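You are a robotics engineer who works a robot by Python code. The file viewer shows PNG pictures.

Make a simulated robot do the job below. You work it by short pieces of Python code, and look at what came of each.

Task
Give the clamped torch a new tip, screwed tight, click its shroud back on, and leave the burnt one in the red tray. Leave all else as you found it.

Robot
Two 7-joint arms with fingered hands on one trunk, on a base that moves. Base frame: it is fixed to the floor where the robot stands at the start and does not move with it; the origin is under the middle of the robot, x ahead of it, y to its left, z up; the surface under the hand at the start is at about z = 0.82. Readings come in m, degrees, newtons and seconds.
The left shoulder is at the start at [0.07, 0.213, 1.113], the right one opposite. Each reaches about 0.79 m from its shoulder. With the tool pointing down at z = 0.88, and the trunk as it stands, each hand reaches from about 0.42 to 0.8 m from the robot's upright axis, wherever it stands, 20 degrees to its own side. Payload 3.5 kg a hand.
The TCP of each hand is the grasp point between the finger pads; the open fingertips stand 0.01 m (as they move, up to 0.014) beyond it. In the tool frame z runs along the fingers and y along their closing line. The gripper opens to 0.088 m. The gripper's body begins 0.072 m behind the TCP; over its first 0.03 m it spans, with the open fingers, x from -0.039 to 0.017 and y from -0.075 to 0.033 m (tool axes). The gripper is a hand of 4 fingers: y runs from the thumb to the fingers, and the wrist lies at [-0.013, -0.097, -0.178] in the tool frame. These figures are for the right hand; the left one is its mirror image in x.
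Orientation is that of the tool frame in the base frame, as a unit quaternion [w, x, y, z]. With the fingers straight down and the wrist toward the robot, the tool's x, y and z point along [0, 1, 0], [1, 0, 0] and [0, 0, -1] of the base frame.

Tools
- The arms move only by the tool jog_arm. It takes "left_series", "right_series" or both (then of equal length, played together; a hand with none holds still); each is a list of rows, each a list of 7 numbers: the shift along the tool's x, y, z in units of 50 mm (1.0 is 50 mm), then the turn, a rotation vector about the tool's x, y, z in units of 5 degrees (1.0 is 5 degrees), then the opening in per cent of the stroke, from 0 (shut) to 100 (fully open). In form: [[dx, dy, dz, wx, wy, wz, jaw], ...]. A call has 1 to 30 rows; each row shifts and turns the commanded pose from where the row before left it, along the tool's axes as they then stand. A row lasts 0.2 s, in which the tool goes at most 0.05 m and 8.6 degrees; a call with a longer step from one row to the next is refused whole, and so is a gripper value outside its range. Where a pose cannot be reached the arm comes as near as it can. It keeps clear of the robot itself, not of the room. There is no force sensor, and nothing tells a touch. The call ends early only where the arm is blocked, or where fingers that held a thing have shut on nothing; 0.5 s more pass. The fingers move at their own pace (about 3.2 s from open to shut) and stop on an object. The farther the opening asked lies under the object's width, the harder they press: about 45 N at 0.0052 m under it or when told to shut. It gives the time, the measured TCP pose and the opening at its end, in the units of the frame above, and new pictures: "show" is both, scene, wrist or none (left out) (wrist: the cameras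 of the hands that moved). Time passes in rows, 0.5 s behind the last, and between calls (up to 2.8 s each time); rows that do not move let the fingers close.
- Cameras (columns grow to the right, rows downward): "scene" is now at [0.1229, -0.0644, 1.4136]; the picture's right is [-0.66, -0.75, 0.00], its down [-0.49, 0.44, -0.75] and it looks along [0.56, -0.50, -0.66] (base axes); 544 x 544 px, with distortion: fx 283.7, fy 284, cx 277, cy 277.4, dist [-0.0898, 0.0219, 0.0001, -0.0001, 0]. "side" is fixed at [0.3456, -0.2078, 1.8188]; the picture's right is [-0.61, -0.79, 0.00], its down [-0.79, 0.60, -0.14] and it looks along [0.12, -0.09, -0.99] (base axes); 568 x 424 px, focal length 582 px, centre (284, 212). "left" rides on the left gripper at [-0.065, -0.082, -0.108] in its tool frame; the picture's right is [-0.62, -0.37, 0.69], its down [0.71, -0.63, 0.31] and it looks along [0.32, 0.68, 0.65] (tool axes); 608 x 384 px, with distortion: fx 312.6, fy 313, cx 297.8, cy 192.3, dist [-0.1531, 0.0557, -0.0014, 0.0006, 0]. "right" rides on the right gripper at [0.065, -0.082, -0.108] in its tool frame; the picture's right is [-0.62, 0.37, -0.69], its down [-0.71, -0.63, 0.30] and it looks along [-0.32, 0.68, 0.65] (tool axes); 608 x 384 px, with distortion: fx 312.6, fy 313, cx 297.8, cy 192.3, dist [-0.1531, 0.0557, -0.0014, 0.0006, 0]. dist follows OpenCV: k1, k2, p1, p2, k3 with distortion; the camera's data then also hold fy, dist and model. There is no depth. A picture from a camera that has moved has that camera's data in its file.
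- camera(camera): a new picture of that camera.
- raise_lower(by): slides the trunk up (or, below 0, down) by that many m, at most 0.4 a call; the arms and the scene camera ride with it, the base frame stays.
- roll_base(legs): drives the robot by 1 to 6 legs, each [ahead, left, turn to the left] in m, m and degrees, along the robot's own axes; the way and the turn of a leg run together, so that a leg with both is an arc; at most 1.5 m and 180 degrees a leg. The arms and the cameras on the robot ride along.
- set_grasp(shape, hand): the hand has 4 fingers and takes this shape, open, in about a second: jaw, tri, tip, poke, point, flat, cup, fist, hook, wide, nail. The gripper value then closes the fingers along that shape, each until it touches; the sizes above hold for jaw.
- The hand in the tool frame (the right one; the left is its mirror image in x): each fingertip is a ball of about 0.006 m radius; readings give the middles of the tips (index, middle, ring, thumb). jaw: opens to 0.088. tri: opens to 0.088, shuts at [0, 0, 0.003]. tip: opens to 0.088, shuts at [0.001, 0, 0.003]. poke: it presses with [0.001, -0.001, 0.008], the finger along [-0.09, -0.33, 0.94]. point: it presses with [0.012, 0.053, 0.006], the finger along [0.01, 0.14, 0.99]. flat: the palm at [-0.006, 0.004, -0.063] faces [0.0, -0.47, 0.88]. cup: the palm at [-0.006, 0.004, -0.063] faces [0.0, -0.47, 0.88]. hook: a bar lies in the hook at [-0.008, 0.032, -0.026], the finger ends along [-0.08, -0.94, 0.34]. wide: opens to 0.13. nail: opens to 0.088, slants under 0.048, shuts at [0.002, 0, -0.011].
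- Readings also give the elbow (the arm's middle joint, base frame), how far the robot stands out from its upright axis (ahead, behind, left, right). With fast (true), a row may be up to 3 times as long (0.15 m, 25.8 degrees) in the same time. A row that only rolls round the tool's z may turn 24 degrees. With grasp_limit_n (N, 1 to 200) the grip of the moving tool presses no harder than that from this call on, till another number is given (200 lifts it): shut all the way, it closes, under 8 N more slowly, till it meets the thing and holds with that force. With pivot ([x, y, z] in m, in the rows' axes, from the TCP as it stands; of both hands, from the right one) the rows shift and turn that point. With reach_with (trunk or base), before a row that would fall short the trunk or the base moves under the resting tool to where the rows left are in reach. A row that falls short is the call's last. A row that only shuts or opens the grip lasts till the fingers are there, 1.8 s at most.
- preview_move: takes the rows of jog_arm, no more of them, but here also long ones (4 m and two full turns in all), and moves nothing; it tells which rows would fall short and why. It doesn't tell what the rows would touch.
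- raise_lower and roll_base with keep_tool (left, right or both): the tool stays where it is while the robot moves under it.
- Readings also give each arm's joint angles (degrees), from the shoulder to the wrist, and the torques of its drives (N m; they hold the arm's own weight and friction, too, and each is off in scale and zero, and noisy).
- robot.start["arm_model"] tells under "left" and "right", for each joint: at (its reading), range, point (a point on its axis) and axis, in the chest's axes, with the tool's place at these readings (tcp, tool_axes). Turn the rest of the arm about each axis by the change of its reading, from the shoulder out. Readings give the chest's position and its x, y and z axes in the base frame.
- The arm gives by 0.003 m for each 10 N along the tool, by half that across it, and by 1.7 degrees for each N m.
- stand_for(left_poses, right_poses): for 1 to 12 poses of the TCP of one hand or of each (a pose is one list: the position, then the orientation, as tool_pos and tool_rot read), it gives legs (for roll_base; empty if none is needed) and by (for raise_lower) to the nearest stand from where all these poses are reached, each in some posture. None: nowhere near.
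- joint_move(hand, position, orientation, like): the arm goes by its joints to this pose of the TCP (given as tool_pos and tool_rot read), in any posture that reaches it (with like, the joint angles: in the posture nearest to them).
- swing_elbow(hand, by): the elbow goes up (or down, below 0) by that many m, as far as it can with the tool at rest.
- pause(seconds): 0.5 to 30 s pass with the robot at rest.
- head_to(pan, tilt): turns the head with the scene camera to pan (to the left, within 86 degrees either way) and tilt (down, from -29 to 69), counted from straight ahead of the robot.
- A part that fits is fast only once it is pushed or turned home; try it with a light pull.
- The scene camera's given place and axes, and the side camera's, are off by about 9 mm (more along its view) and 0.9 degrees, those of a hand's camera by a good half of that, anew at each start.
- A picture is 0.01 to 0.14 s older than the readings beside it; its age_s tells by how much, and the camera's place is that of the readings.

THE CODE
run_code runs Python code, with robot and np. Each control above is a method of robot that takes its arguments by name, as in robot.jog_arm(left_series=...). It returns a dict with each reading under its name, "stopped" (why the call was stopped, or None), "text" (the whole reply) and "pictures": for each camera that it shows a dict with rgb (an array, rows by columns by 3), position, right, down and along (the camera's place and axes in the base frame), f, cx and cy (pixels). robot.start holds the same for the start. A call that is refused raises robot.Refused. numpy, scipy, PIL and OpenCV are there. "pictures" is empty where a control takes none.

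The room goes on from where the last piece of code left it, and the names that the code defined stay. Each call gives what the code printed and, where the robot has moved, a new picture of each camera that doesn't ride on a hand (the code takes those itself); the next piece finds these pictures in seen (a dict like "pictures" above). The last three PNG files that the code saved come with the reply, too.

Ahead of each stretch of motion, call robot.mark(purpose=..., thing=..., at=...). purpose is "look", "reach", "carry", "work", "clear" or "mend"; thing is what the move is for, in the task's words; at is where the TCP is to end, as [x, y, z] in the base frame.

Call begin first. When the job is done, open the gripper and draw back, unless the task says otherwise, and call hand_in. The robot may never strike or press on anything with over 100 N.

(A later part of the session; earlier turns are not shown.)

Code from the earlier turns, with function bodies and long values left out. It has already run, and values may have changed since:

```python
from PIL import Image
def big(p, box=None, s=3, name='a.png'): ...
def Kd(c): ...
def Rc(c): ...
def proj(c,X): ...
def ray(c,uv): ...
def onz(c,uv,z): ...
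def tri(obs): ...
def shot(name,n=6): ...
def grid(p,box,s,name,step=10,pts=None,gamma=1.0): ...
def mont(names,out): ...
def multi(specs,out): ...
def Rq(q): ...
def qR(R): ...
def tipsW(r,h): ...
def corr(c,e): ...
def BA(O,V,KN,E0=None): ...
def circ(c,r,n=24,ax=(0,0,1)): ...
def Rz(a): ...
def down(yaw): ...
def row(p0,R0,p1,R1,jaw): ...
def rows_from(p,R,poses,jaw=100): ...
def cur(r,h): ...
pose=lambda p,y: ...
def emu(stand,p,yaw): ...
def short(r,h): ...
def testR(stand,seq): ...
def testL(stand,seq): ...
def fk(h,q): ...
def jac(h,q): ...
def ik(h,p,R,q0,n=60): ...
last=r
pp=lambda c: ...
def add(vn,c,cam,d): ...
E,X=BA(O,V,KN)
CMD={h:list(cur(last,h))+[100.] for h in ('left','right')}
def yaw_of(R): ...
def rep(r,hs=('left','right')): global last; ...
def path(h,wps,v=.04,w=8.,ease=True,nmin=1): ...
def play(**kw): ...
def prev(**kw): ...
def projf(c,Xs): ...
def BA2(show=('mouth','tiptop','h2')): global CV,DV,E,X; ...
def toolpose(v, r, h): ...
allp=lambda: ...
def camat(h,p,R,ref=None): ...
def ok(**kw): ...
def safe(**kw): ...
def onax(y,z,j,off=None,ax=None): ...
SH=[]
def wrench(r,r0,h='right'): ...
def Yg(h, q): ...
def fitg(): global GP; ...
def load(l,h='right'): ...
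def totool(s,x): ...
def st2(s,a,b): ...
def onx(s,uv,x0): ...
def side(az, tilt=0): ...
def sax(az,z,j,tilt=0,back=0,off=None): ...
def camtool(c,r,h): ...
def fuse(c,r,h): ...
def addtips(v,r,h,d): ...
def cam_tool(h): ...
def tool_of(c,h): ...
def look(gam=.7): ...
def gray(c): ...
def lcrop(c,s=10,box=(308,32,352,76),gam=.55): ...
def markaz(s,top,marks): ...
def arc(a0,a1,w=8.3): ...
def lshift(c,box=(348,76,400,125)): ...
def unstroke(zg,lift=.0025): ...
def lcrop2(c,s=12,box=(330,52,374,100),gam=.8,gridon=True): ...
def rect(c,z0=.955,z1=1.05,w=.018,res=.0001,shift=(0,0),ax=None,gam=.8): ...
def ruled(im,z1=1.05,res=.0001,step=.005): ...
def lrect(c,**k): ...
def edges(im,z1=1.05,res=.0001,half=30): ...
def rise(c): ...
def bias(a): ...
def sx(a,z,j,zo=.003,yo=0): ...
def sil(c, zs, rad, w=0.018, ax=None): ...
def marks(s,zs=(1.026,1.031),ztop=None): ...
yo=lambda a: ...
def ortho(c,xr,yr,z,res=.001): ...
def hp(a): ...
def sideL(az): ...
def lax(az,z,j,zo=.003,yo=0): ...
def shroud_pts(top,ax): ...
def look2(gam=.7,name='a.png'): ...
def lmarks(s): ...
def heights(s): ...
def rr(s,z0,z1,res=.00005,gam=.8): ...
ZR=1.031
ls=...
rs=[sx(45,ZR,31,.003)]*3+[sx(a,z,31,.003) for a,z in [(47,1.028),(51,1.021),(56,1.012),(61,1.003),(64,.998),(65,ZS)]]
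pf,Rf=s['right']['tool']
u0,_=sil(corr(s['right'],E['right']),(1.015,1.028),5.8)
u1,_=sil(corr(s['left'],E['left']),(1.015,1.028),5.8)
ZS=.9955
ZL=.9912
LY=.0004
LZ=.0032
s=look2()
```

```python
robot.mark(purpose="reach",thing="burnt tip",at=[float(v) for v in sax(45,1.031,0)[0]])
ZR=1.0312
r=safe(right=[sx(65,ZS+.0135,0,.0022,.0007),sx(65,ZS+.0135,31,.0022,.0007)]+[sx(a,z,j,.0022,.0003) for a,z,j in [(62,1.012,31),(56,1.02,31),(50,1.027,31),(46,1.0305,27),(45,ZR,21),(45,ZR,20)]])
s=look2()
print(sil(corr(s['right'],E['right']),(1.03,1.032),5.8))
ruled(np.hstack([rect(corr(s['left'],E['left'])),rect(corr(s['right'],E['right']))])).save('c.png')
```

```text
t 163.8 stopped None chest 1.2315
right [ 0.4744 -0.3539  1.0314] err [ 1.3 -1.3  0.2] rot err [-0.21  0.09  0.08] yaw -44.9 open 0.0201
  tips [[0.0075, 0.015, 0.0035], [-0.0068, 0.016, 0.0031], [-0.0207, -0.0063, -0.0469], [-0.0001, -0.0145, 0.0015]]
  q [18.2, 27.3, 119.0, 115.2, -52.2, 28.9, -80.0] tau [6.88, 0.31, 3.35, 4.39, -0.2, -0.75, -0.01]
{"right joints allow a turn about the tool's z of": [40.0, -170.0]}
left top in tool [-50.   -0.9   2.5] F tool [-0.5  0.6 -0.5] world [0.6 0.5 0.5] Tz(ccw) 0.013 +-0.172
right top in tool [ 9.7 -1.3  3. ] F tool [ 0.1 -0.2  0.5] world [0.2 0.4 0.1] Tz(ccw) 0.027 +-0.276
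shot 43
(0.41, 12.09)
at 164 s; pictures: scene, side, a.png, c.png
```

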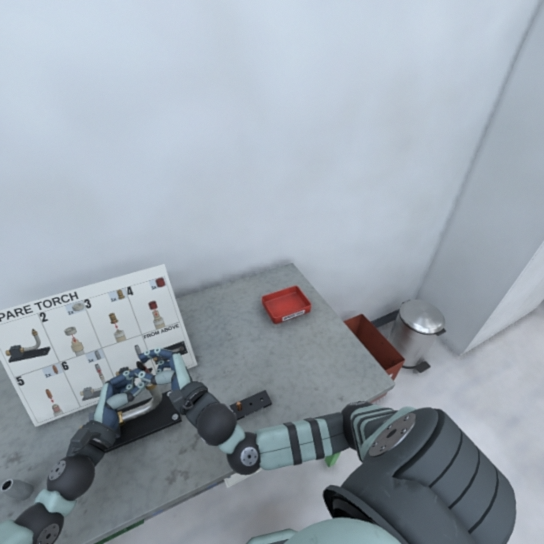

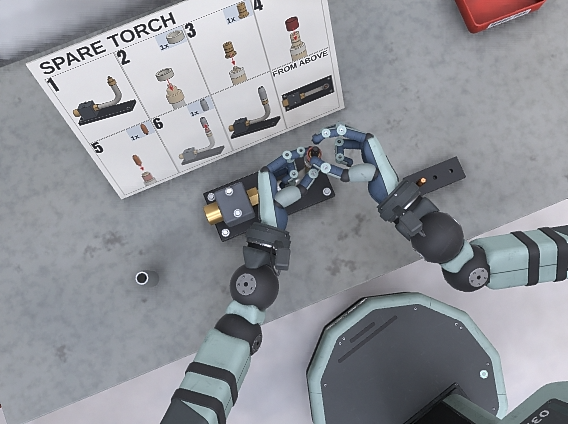

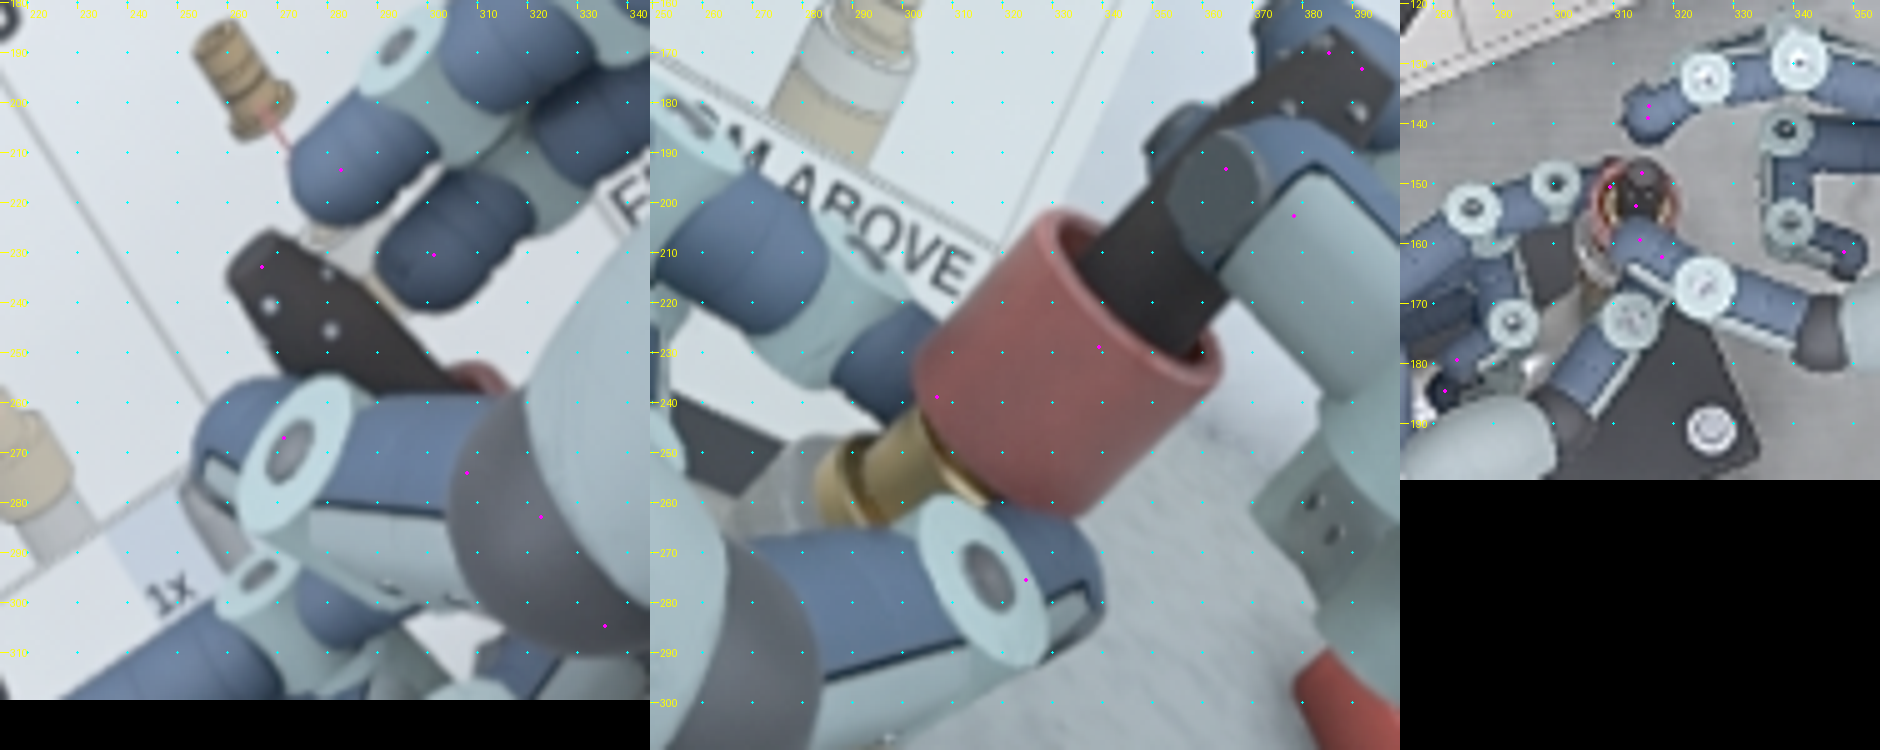

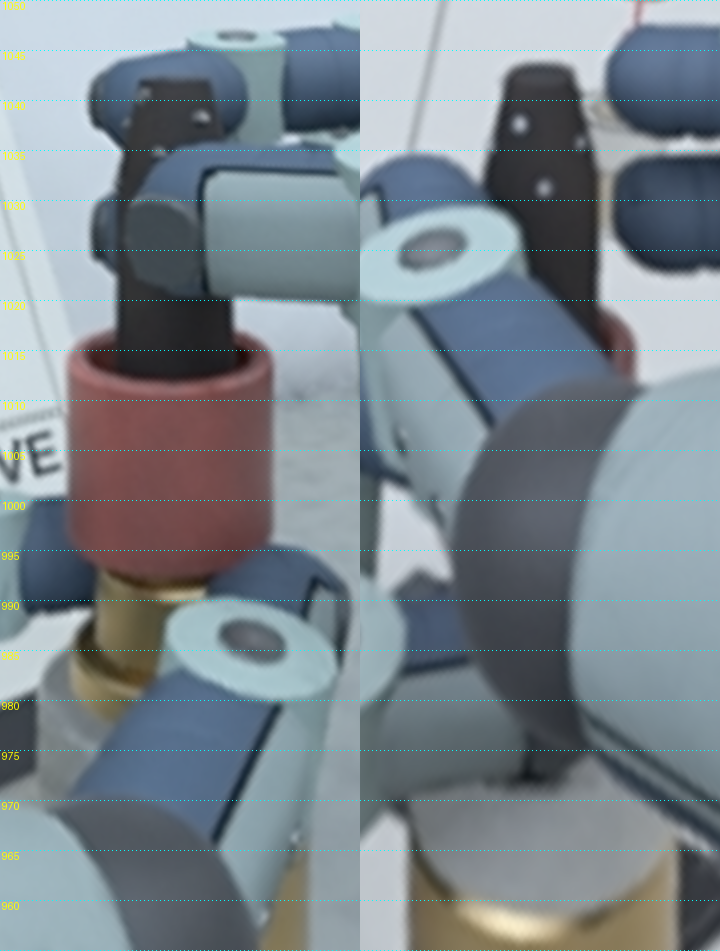

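```python
robot.mark(purpose="work",thing="burnt tip (unscrew it while the holder is held)",at=[float(v) for v in sax(130,1.029,0)[0]])
ZR=1.029
r=safe(right=[sx(45,ZR,19,.0023,.0014),sx(45,ZR,18,.0023,.0014),sx(45,ZR,0,.0023,.0014)],grasp_limit_n=35)
s0=look2(name='b.png')
r=safe(right=[sx(a,ZR,0,.002,.001) for a in (48,53,59,65,71,75)])
s=look2()
ruled(np.hstack([rect(corr(x[h],E[h])) for h in('left','right') for x in (s0,s)])).save('c.png')
```

```text
t 165.3 stopped None chest 1.2315
right [ 0.472  -0.3525  1.029 ] err [-0.2 -0.6  0. ] rot err [-0.27  0.24  0.08] yaw -44.9 open 0.0094
  tips [[0.0096, 0.0085, 0.0021], [-0.0067, 0.01, 0.0021], [-0.0214, -0.0058, -0.0504], [0.0006, -0.0085, 0.0008]]
  q [18.1, 27.0, 118.8, 114.8, -52.3, 28.6, -80.0] tau [7.33, 1.34, 4.64, 4.82, -0.86, -0.87, 0.05]
{"right joints allow a turn about the tool's z of": [40.0, -170.0]}
left top in tool [-49.8  -0.8   2.3] F tool [-0.5  0.1 -2.6] world [0.1 2.6 0.5] Tz(ccw) -0.108 +-0.172
right top in tool [12.   1.1  2.5] F tool [ 1.2  2.3 -2. ] world [ 0.2 -3.   1.2] Tz(ccw) 0.273 +-0.275
shot 44
t 167.0 stopped None chest 1.2322
right [ 0.4727 -0.3538  1.0297] err [-0.4 -0.7  0.7] rot err [-0.11  0.01 -0.17] yaw -15.2 open 0.0081
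  tips [[0.0081, 0.0079, 0.0019], [-0.0082, 0.0088, 0.0022], [-0.0222, -0.0038, -0.0543], [0.0006, -0.0085, 0.0008]]
  q [29.9, 47.6, 120.0, 109.6, -14.0, 8.0, -41.5] tau [8.22, 5.73, 5.3, 2.2, -1.02, 0.15, 0.01]
{"right joints allow a turn about the tool's z of": [260.0, -200.0]}
left top in tool [-50.5   0.4  -0.5] F tool [-0.7 -0.6 -4.7] world [-0.6  4.7  0.7] Tz(ccw) -0.105 +-0.172
right top in tool [12.   0.6  3. ] F tool [-2.5  2.8 -2.1] world [ 2.1 -2.7 -2.5] Tz(ccw) 0.376 +-0.193
shot 45
at 167 s; pictures: scene, side, b.png, a.png, c.png
```

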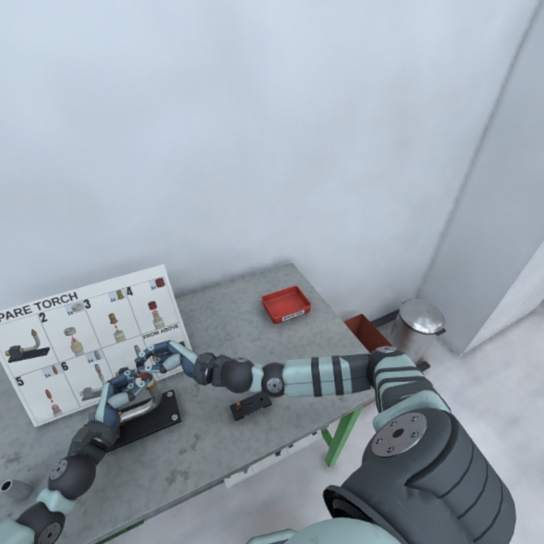

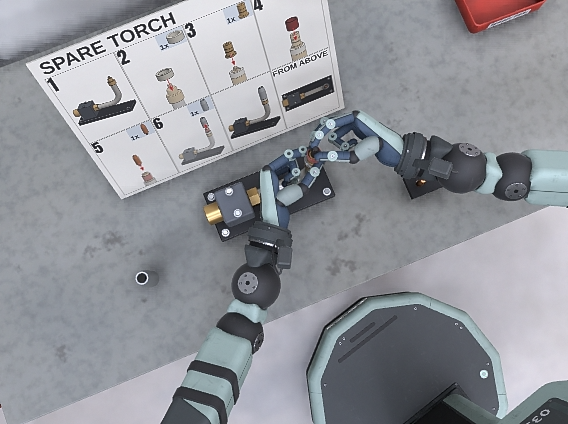

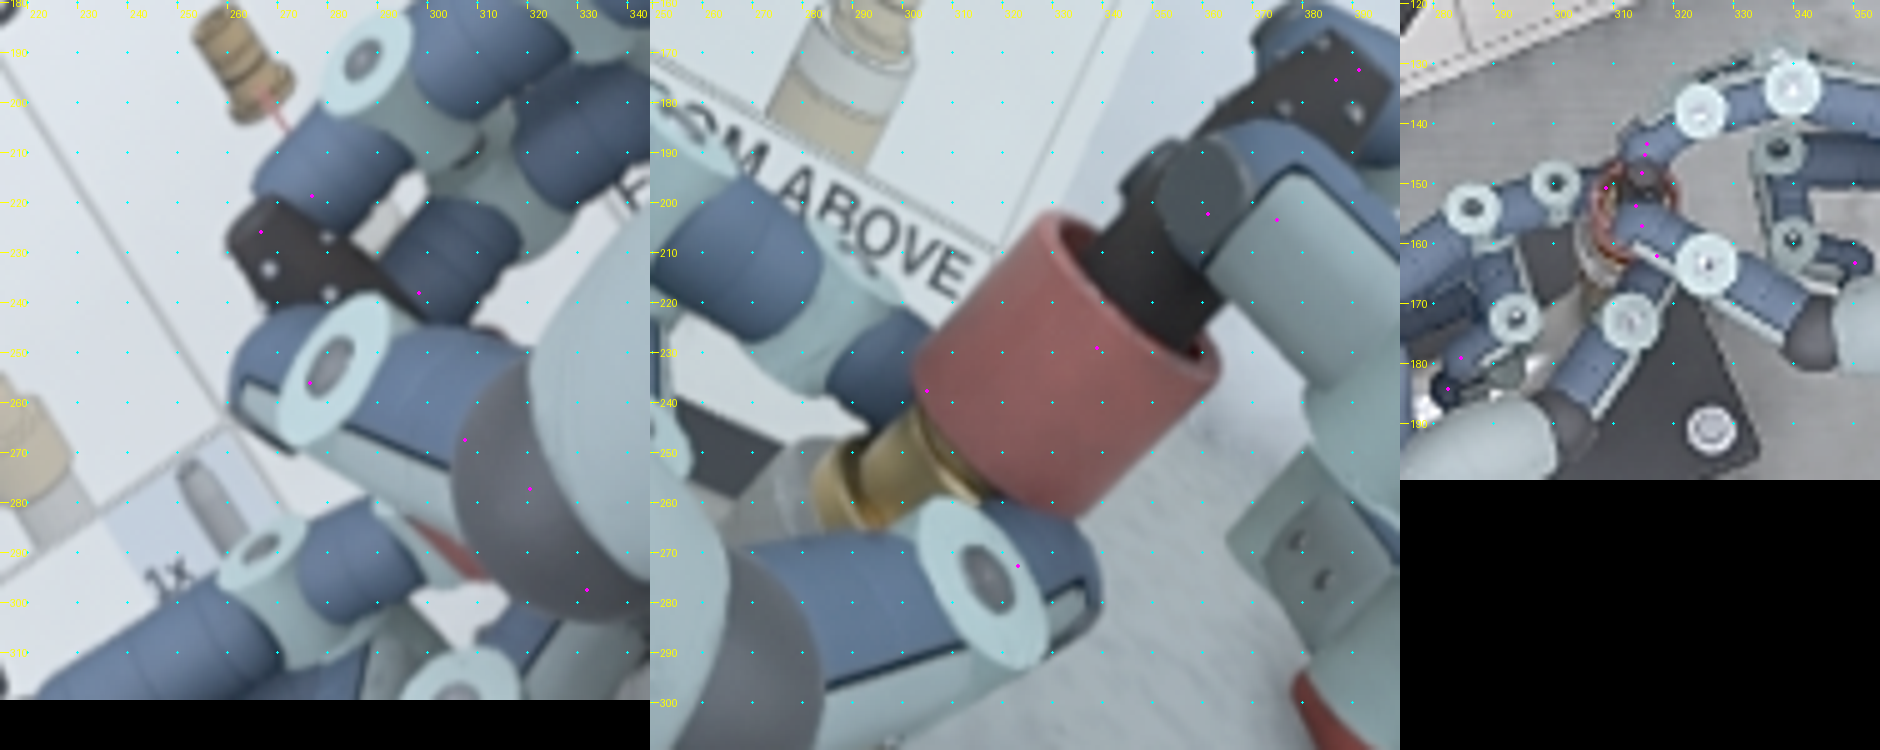

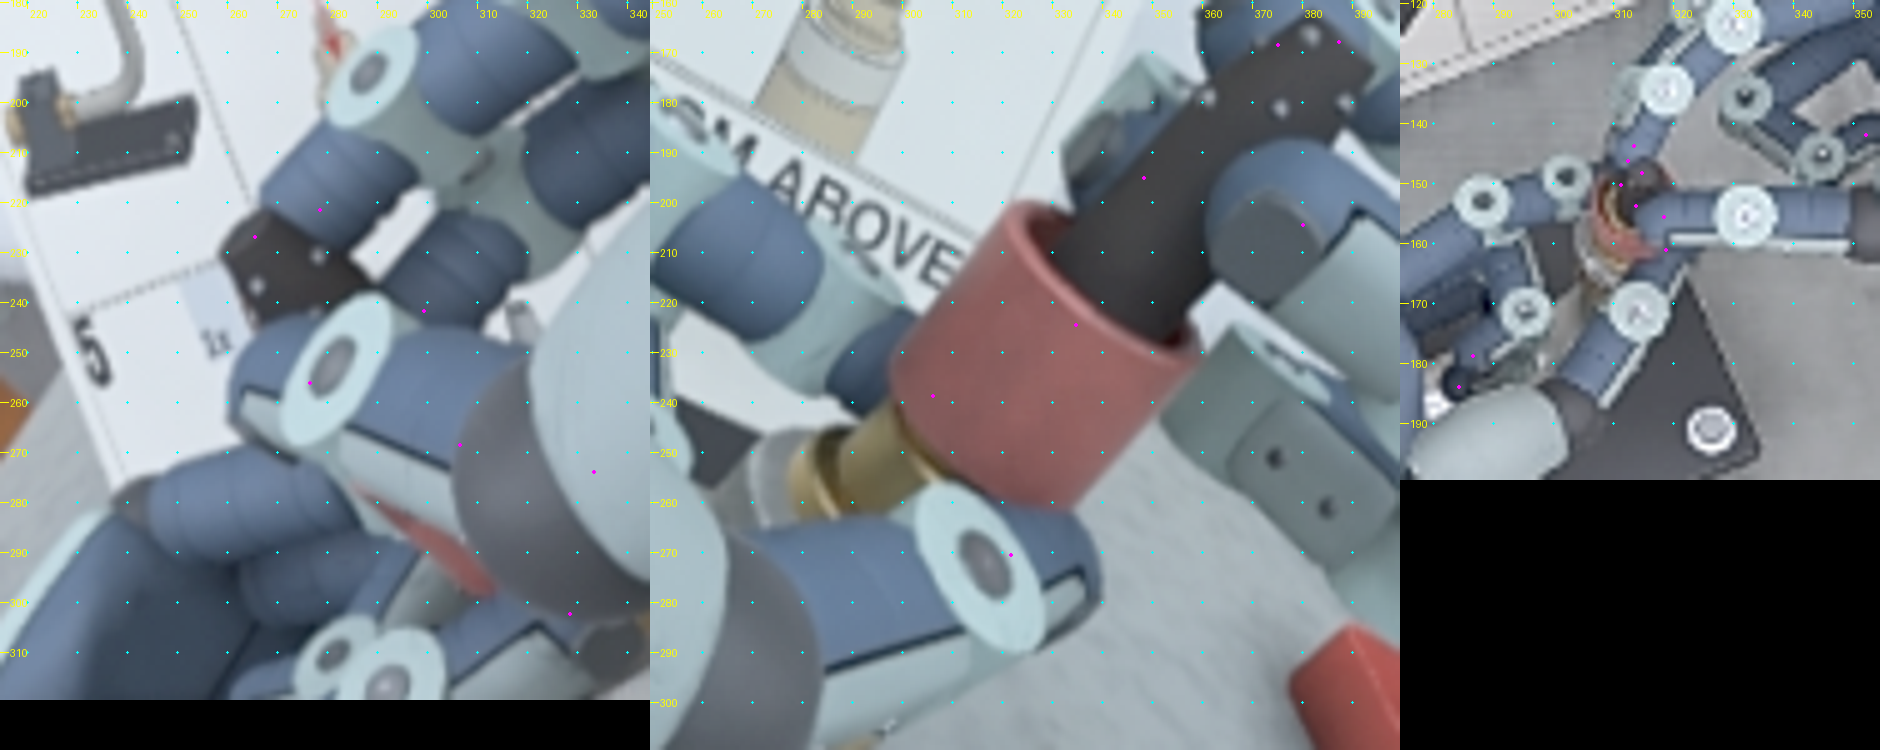

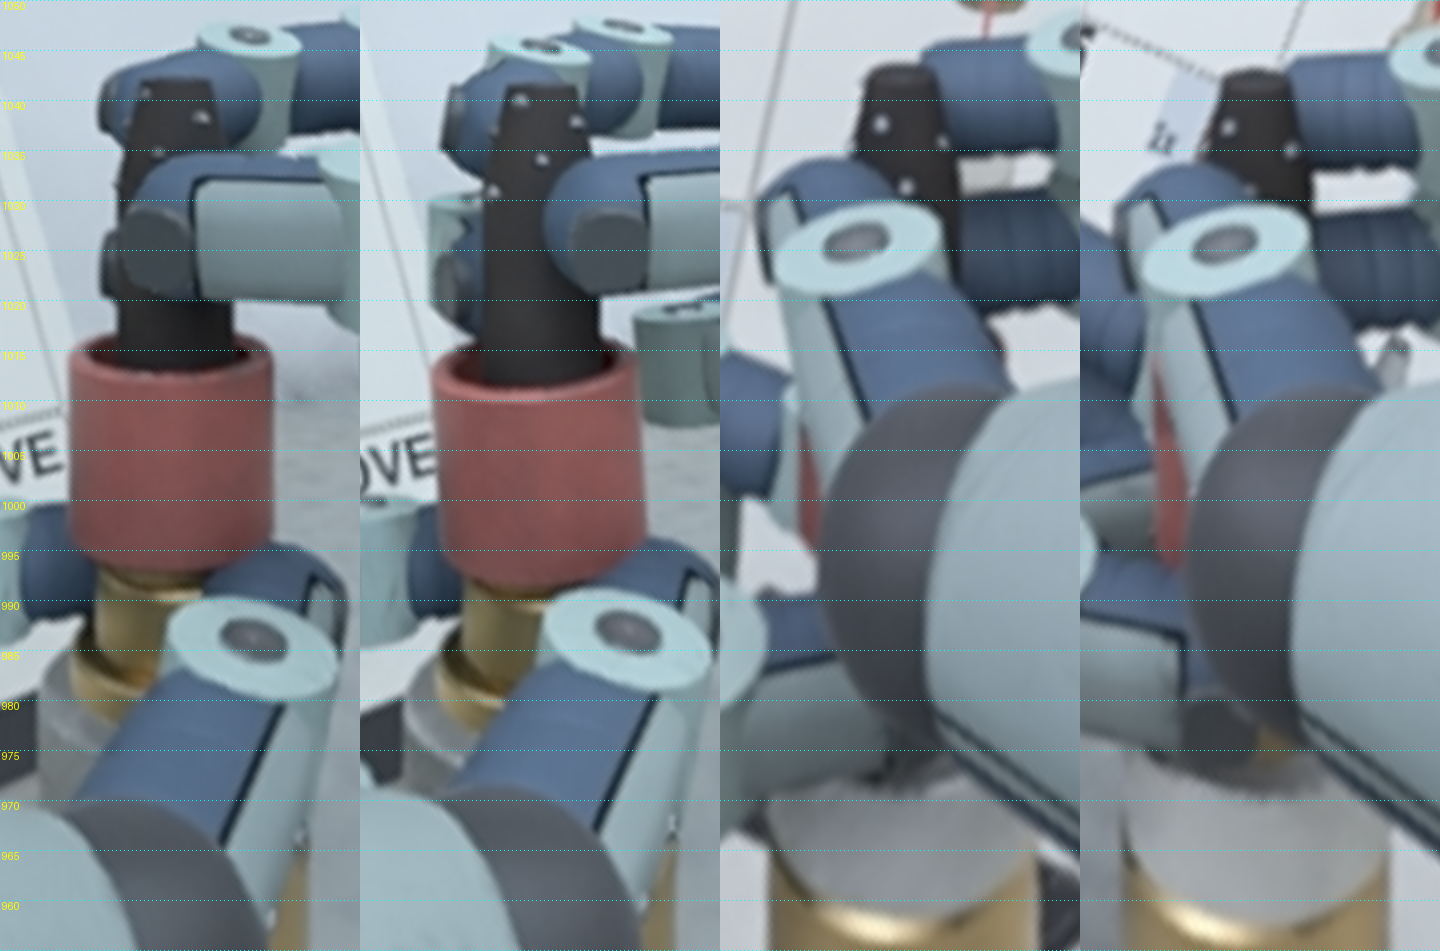

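```python
import inspect
def cmp(ids,name='a.png',z0=.968,z1=1.05,w=.016,gam=.7,cams=('left','right')):
    ims=[]
    for h in cams:
        for i in ids:
            c=corr(SH[i][h],E[h]); ims.append(ruled(rect(c,z0=z0,z1=z1,w=w,gam=gam),z1=z1))
    W=sum(i.width for i in ims); o=Image.new('RGB',(W,ims[0].height)); x=0
    for i in ims: o.paste(i,(x,0)); x+=i.width
    o.save(name)
cmp([44,45])
Image.fromarray(np.vstack([SH[45]['left']['rgb'],SH[45]['right']['rgb']])).resize((1216,1536),Image.LANCZOS).save('b.png')
```

```text
at 167 s; pictures: a.png, b.png
```

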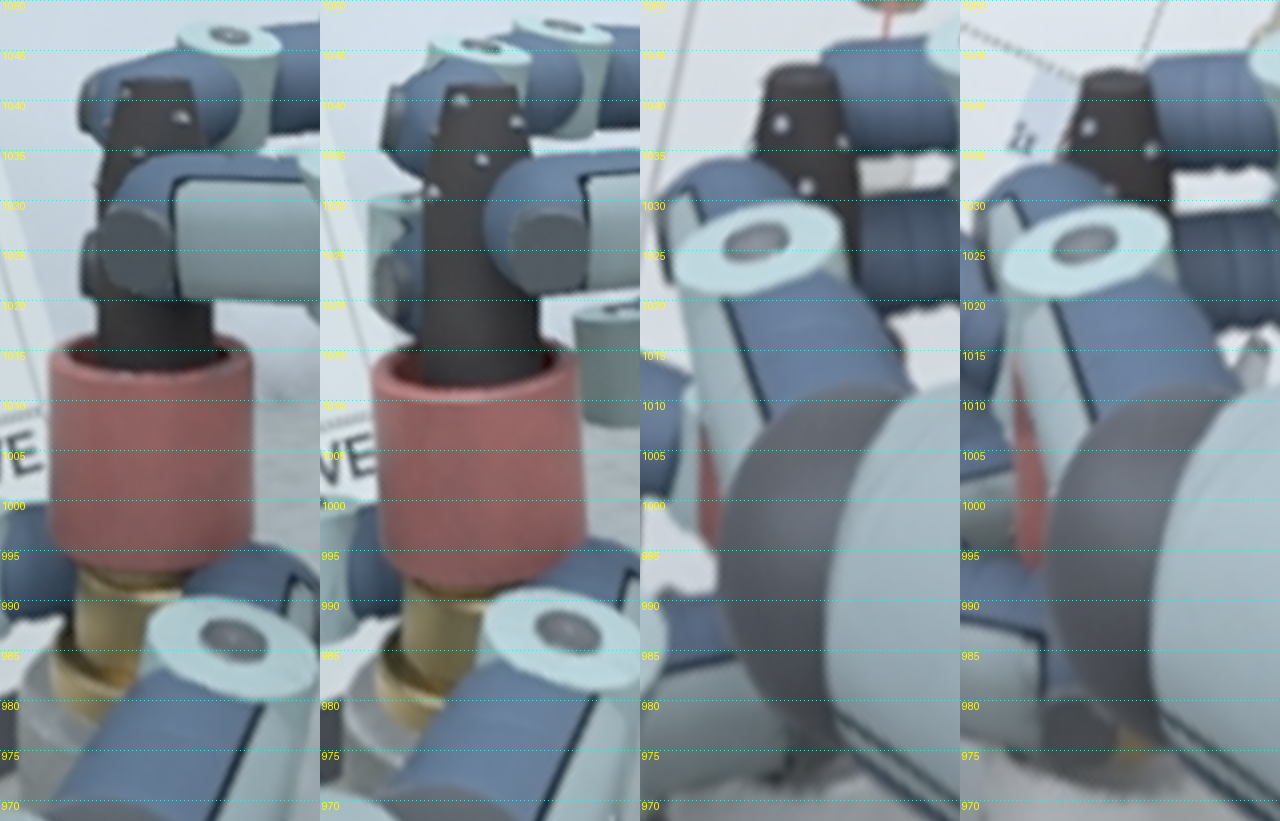

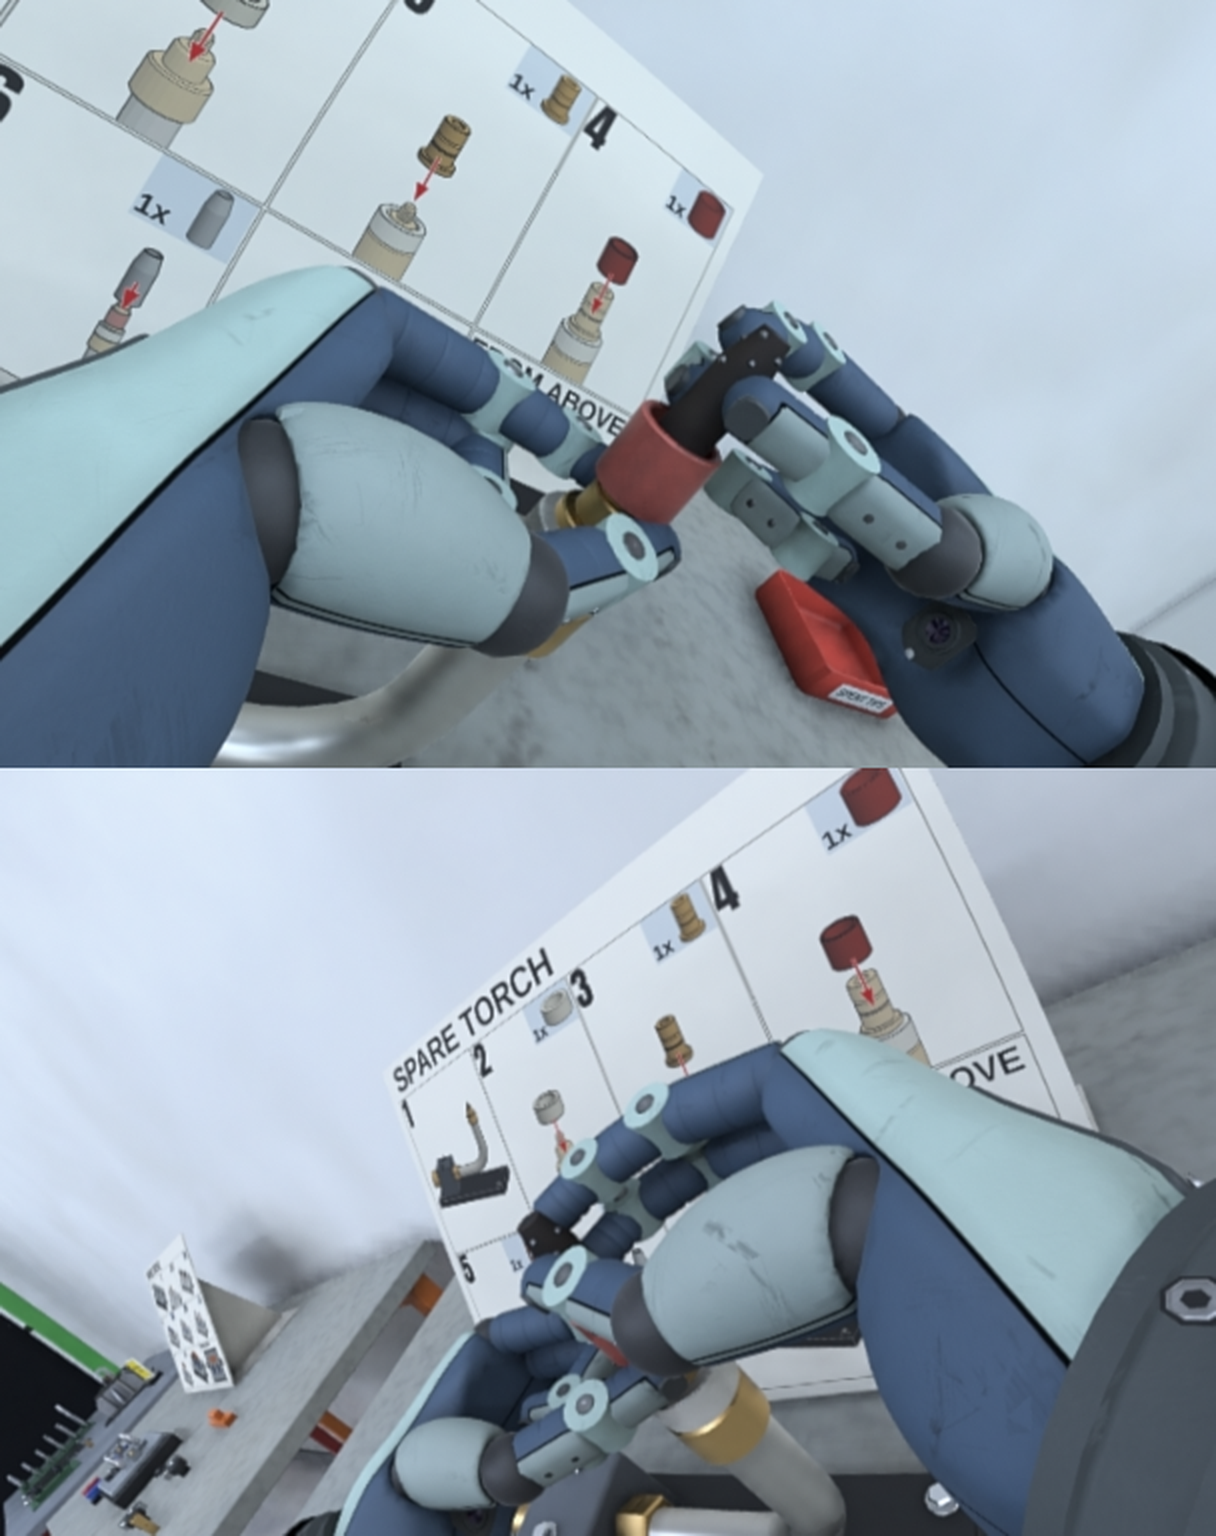

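```python
sc=shot('scene',6)
big(sc,None,2,'a.png')
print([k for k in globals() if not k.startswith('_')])
print(last['text'])
```

```text
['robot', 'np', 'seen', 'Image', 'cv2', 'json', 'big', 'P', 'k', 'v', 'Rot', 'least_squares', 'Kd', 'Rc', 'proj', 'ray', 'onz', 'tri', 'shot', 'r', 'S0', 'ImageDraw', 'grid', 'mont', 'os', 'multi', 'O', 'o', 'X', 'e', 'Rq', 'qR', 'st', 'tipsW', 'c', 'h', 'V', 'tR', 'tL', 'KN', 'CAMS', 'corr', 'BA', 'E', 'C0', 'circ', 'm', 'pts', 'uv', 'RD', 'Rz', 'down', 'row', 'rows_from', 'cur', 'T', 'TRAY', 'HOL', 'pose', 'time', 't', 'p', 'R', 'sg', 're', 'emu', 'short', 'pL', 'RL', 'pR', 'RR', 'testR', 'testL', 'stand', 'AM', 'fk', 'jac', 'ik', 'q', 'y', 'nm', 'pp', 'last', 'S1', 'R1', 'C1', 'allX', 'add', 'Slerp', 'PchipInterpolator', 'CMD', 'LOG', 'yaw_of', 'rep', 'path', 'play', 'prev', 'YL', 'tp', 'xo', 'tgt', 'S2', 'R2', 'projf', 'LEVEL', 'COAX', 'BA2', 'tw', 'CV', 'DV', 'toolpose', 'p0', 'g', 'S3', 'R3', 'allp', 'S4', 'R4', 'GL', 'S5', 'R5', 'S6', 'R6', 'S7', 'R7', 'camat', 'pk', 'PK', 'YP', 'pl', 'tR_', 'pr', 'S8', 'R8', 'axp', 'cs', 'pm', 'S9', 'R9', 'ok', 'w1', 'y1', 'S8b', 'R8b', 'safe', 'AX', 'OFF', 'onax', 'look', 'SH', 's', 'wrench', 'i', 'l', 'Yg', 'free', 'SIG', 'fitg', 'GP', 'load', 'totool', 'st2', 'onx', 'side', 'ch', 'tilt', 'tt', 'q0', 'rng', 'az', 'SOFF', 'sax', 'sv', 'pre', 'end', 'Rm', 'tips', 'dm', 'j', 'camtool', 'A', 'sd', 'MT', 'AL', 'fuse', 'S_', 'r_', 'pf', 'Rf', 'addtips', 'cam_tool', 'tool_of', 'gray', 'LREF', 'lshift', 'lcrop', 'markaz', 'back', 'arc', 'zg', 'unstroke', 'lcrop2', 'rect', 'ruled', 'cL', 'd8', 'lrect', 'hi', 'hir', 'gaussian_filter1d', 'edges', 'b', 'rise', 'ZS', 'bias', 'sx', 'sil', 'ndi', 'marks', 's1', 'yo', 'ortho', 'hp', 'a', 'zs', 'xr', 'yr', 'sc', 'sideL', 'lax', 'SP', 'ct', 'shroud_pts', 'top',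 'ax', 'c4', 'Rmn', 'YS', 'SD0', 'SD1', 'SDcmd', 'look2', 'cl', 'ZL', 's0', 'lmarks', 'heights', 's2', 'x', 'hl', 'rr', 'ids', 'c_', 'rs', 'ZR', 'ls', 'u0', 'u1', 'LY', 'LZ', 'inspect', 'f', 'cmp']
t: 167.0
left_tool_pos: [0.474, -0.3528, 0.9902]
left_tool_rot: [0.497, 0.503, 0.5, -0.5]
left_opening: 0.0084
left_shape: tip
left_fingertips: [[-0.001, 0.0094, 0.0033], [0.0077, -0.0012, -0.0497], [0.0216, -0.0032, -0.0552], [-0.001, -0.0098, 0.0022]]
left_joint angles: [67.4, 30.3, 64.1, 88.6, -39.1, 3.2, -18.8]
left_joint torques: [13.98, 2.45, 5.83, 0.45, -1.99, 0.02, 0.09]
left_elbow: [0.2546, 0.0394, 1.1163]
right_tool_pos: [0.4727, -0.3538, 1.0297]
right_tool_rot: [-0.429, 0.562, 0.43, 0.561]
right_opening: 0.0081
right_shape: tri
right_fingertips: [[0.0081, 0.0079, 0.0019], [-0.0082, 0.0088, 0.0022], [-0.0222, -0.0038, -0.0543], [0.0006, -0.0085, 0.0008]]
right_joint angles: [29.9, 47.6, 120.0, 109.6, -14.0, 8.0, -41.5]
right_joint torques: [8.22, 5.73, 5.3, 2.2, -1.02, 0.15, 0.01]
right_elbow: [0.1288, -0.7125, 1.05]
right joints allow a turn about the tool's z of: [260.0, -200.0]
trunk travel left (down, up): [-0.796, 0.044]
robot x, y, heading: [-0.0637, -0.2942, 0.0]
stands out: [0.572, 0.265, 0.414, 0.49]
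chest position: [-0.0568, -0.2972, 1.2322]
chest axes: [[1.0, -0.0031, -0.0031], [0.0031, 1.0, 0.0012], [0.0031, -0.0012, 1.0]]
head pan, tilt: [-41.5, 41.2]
at 167 s; pictures: a.png
```

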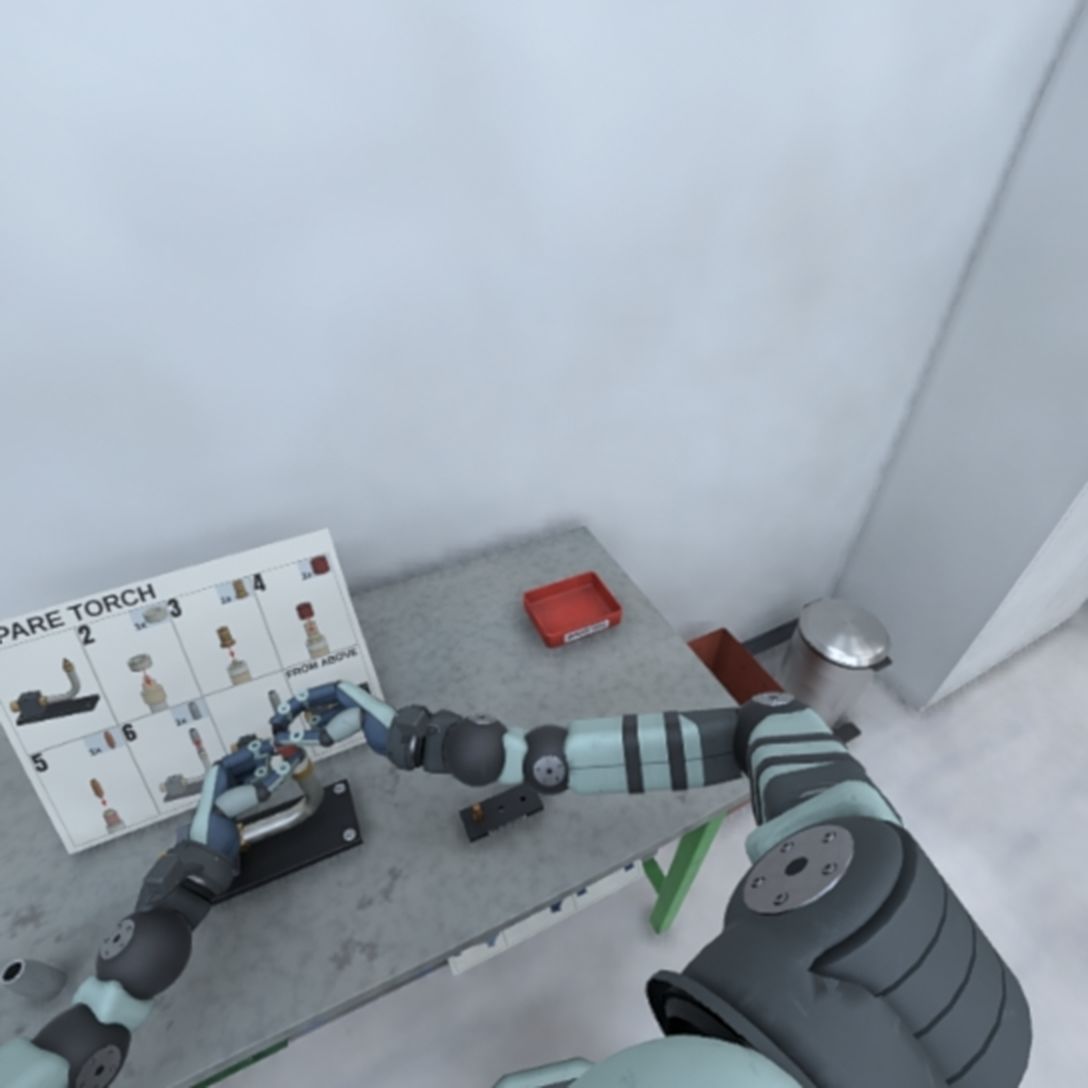

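```python
for i in range(39,46):
    r_=SH[i]['r']
    print(i,'t',r_['t'])
    for h in('left','right'):
        ft=np.array(r_[h+'_fingertips'])*1000
        print('  ',h,r_[h+'_shape'],r_[h+'_opening'],np.round(r_[h+'_tool_pos'],4),ft[0],ft[1],ft[3],load(r_,h))
print(bias(45),bias(75),bias(130))
for i in (43,44,45): print(i,lmarks(SH[i]))
```

```text
39 t 152.9
   left tip 0.0073 [ 0.4752 -0.3493  1.0134] [-0.5  7.7  2.6] [  6.7  -1.5 -48.9] [-2.1 -9.5  2. ] F tool [ 5.5 -1.3  0.4] world [-1.3 -0.4 -5.5] Tz(ccw) 0.011 +-0.174
   right tri 0.0099 [ 0.4719 -0.3551  1.0312] [8.2 7.8 1.7] [-8.  10.   2.7] [ 0.5 -7.7  0.6] F tool [-0.3  1.7  0.6] world [ 1.6 -0.8 -0.3] Tz(ccw) 0.230 +-0.276
40 t 155.3
   left tip 0.0253 [ 0.4755 -0.3181  0.9908] [-0.3 18.9  3.4] [  7.2  -4.7 -40.2] [  0.7 -19.    3.3] F tool [0.8 0.4 0.3] world [ 0.4 -0.3 -0.8] Tz(ccw) -0.089 +-0.175
   right tri 0.027 [ 0.4744 -0.3549  0.9964] [ 7.8 19.5  2.9] [-6.5 18.5  3.4] [ -0.1 -19.8   2.3] F tool [-0.4  0.9  1.9] world [ 1.6  1.4 -0.4] Tz(ccw) 0.024 +-0.192
41 t 158.3
   left tip 0.0253 [ 0.4755 -0.3181  0.9908] [-0.3 18.9  3.4] [  7.2  -4.7 -40.2] [  0.7 -19.    3.3] F tool [0.7 0.3 0.4] world [ 0.3 -0.4 -0.7] Tz(ccw) -0.067 +-0.175
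   right tri 0.0177 [ 0.4736 -0.3536  1.012 ] [ 7.2 13.9  2.7] [-8.2 13.5  3.6] [ -0.7 -13.7   1.3] F tool [-0.1 -1.9 -2.2] world [-2.7 -1.2 -0.2] Tz(ccw) -0.207 +-0.196
42 t 160.9
   left tip 0.0068 [ 0.4759 -0.3494  0.9918] [-1.4  9.5  3.5] [  6.9  -4.  -45. ] [  0.1 -10.8   3. ] F tool [ 0.1  0.3 -1.3] world [ 0.3  1.3 -0.1] Tz(ccw) -0.097 +-0.172
   right tri 0.0177 [ 0.4735 -0.3539  1.0122] [ 7.2 13.9  2.7] [-8.2 13.5  3.6] [ -0.7 -13.7   1.3] F tool [-0.  -0.2 -0.6] world [-0.4 -0.5 -0. ] Tz(ccw) 0.106 +-0.196
43 t 163.8
   left tip 0.0075 [ 0.4758 -0.3491  0.9917] [-1.2  9.1  3.6] [  6.4  -1.2 -50.6] [ -0.6 -12.    3.1] F tool [-0.5  0.6 -0.5] world [0.6 0.5 0.5] Tz(ccw) 0.013 +-0.172
   right tri 0.0201 [ 0.4744 -0.3539  1.0314] [ 7.5 15.   3.5] [-6.8 16.   3.1] [ -0.1 -14.5   1.5] F tool [ 0.1 -0.2  0.5] world [0.2 0.4 0.1] Tz(ccw) 0.027 +-0.276
44 t 165.3
   left tip 0.0088 [ 0.4759 -0.3492  0.9919] [-1.2  9.6  2.5] [  7.7  -1.2 -49.7] [ -1.3 -11.2   1.9] F tool [-0.5  0.1 -2.6] world [0.1 2.6 0.5] Tz(ccw) -0.108 +-0.172
   right tri 0.0094 [ 0.472  -0.3525  1.029 ] [9.6 8.5 2.1] [-6.7 10.   2.1] [ 0.6 -8.5  0.8] F tool [ 1.2  2.3 -2. ] world [ 0.2 -3.   1.2] Tz(ccw) 0.273 +-0.275
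45 t 167.0
   left tip 0.0084 [ 0.474  -0.3528  0.9902] [-1.   9.4  3.3] [  7.7  -1.2 -49.7] [-1.  -9.8  2.2] F tool [-0.7 -0.6 -4.7] world [-0.6  4.7  0.7] Tz(ccw) -0.105 +-0.172
   right tri 0.0081 [ 0.4727 -0.3538  1.0297] [8.1 7.9 1.9] [-8.2  8.8  2.2] [ 0.6 -8.5  0.8] F tool [-2.5  2.8 -2.1] world [ 2.1 -2.7 -2.5] Tz(ccw) 0.376 +-0.193
0.00031914893617021275 0.0 0.0010999999999999998
43 ([(173, 1035.0), (115, 1034.9), (116, 1032.8), (176, 1031.5), (100, 1030.2), (136, 1029.6), (171, 1027.3)], -1.15, 12.01)
44 ([(158, 1038.3), (102, 1034.9), (151, 1034.0), (101, 1032.3), (151, 1030.6), (86, 1029.6), (120, 1028.6)], -0.13, 11.08)
45 ([(119, 1040.0), (144, 1034.1), (94, 1030.9), (152, 1029.2)], -1.34, 13.18)
at 167 s; pictures: none, as the robot has not moved
```

```python
tg=sx(100,ZR,0,.0025,.0)
robot.mark(purpose='work',thing='burnt tip',at=[float(v) for v in tg[0]])
LZ=.0065
ls=[lax(-90,ZL,0,z_,LY) for z_ in np.linspace(.0032,LZ,5)[1:]]
rs=[tuple(CMD['right'])]*4
A_=arc(75,100,6)
rs+=[sx(a,ZR,0,np.interp(a,[75,100],[.002,.0025]),np.interp(a,[75,100],[.001,0])) for a in A_]
ls+=[ls[-1]]*len(A_)
last=safe(left=ls,right=rs,grasp_limit_n=200)
s=look2(name='b.png'); cmp([45,46])
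for h in('left','right'): print(h,last[h+'_opening'],np.array(last[h+'_fingertips'])*1000)
print(lmarks(s))
```

```text
STOPPED t: 169.0
left_tool_pos: [0.467, -0.362, 0.99]
left_tool_rot: [0.489, 0.51, 0.497, -0.504]
left_opening: 0.0098
left_shape: tip
left_fingertips: [[-0.0007, 0.0084, 0.0012], [0.0074, -0.0009, -0.0499], [0.0216, -0.0032, -0.0552], [-0.0023, -0.0003, -0.0013]]
left_joint angles: [67.8, 29.5, 63.8, 88.8, -38.5, 3.1, -18.9]
left_joint torques: [13.64, 4.78, 4.87, 0.08, -1.82, 0.5, 0.23]
left_elbow: [0.2569, 0.0376, 1.1147]
right_tool_pos: [0.4699, -0.3604, 1.0274]
right_tool_rot: [-0.46, 0.536, 0.461, 0.537]
right_opening: 0.0
right_shape: tri
right_fingertips: [[0.0073, -0.0002, -0.0016], [-0.0071, -0.0059, -0.0032], [-0.0212, -0.0059, -0.0503], [0.0, 0.0115, -0.0021]]
right_joint angles: [32.6, 49.7, 119.2, 106.1, -9.4, -0.5, -37.6]
right_joint torques: [9.3, 1.66, 5.74, 3.5, -1.21, -0.18, -0.06]
right_elbow: [0.1355, -0.7175, 1.062]
left joints allow a turn about the tool's z of: [50.0, -150.0]
right joints allow a turn about the tool's z of: [270.0, -210.0]
trunk travel left (down, up): [-0.796, 0.044]
robot x, y, heading: [-0.0636, -0.2938, 0.1]
stands out: [0.567, 0.265, 0.407, 0.501]
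chest position: [-0.0586, -0.2999, 1.2327]
chest axes: [[1.0, -0.0017, -0.0021], [0.0017, 1.0, 0.0038], [0.0021, -0.0038, 1.0]]
head pan, tilt: [-41.5, 41.2]
stopped in row 6 (right hand): the held thing left the tool; the commanded pose is now the measured one
t 169.0 stopped stopped in row 6 (right hand): the held thing left the tool; the commanded pose is now the measured one chest 1.2327
left [ 0.467 -0.362  0.99 ] err [ -7.2 -17.   -1.2] rot err [ 0.8   0.11 -1.6 ] yaw -1.6 open 0.0098
  tips [[-0.0007, 0.0084, 0.0012], [0.0074, -0.0009, -0.0499], [0.0216, -0.0032, -0.0552], [-0.0023, -0.0003, -0.0013]]
  q [67.8, 29.5, 63.8, 88.8, -38.5, 3.1, -18.9] tau [13.64, 4.78, 4.87, 0.08, -1.82, 0.5, 0.23]
right [ 0.4699 -0.3604  1.0274] err [-5.1 -7.  -1.6] rot err [ 1.000e-02 -1.100e-01 -1.872e+01] yaw -8.7 open 0.0
  tips [[0.0073, -0.0002, -0.0016], [-0.0071, -0.0059, -0.0032], [-0.0212, -0.0059, -0.0503], [0.0, 0.0115, -0.0021]]
  q [32.6, 49.7, 119.2, 106.1, -9.4, -0.5, -37.6] tau [9.3, 1.66, 5.74, 3.5, -1.21, -0.18, -0.06]
{"left joints allow a turn about the tool's z of": [50.0, -150.0], "right joints allow a turn about the tool's z of": [270.0, -210.0], 'stopped in row 6 (right hand)': 'the held thing left the tool; the commanded pose is now the measured one'}
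left top in tool [-50.7   6.5 -10.7] F tool [ 0.6 -1.6 -8.9] world [-1.4  8.9 -0.6] Tz(ccw) 0.069 +-0.172
right top in tool [13.4  3.8 10. ] F tool [-0.2  3.8  7.3] world [ 4.8  6.7 -0.2] Tz(ccw) -0.233 +-0.201
shot 46
left 0.0098 [[ -0.7   8.4   1.2]
 [  7.4  -0.9 -49.9]
 [ 21.6  -3.2 -55.2]
 [ -2.3  -0.3  -1.3]]
right 0.0 [[  7.3  -0.2  -1.6]
 [ -7.1  -5.9  -3.2]
 [-21.2  -5.9 -50.3]
 [  0.   11.5  -2.1]]
([(107, 1040.0), (136, 1034.2), (85, 1030.8)], -0.91, 14.2)
at 169 s; pictures: scene, side, b.png, a.png
```

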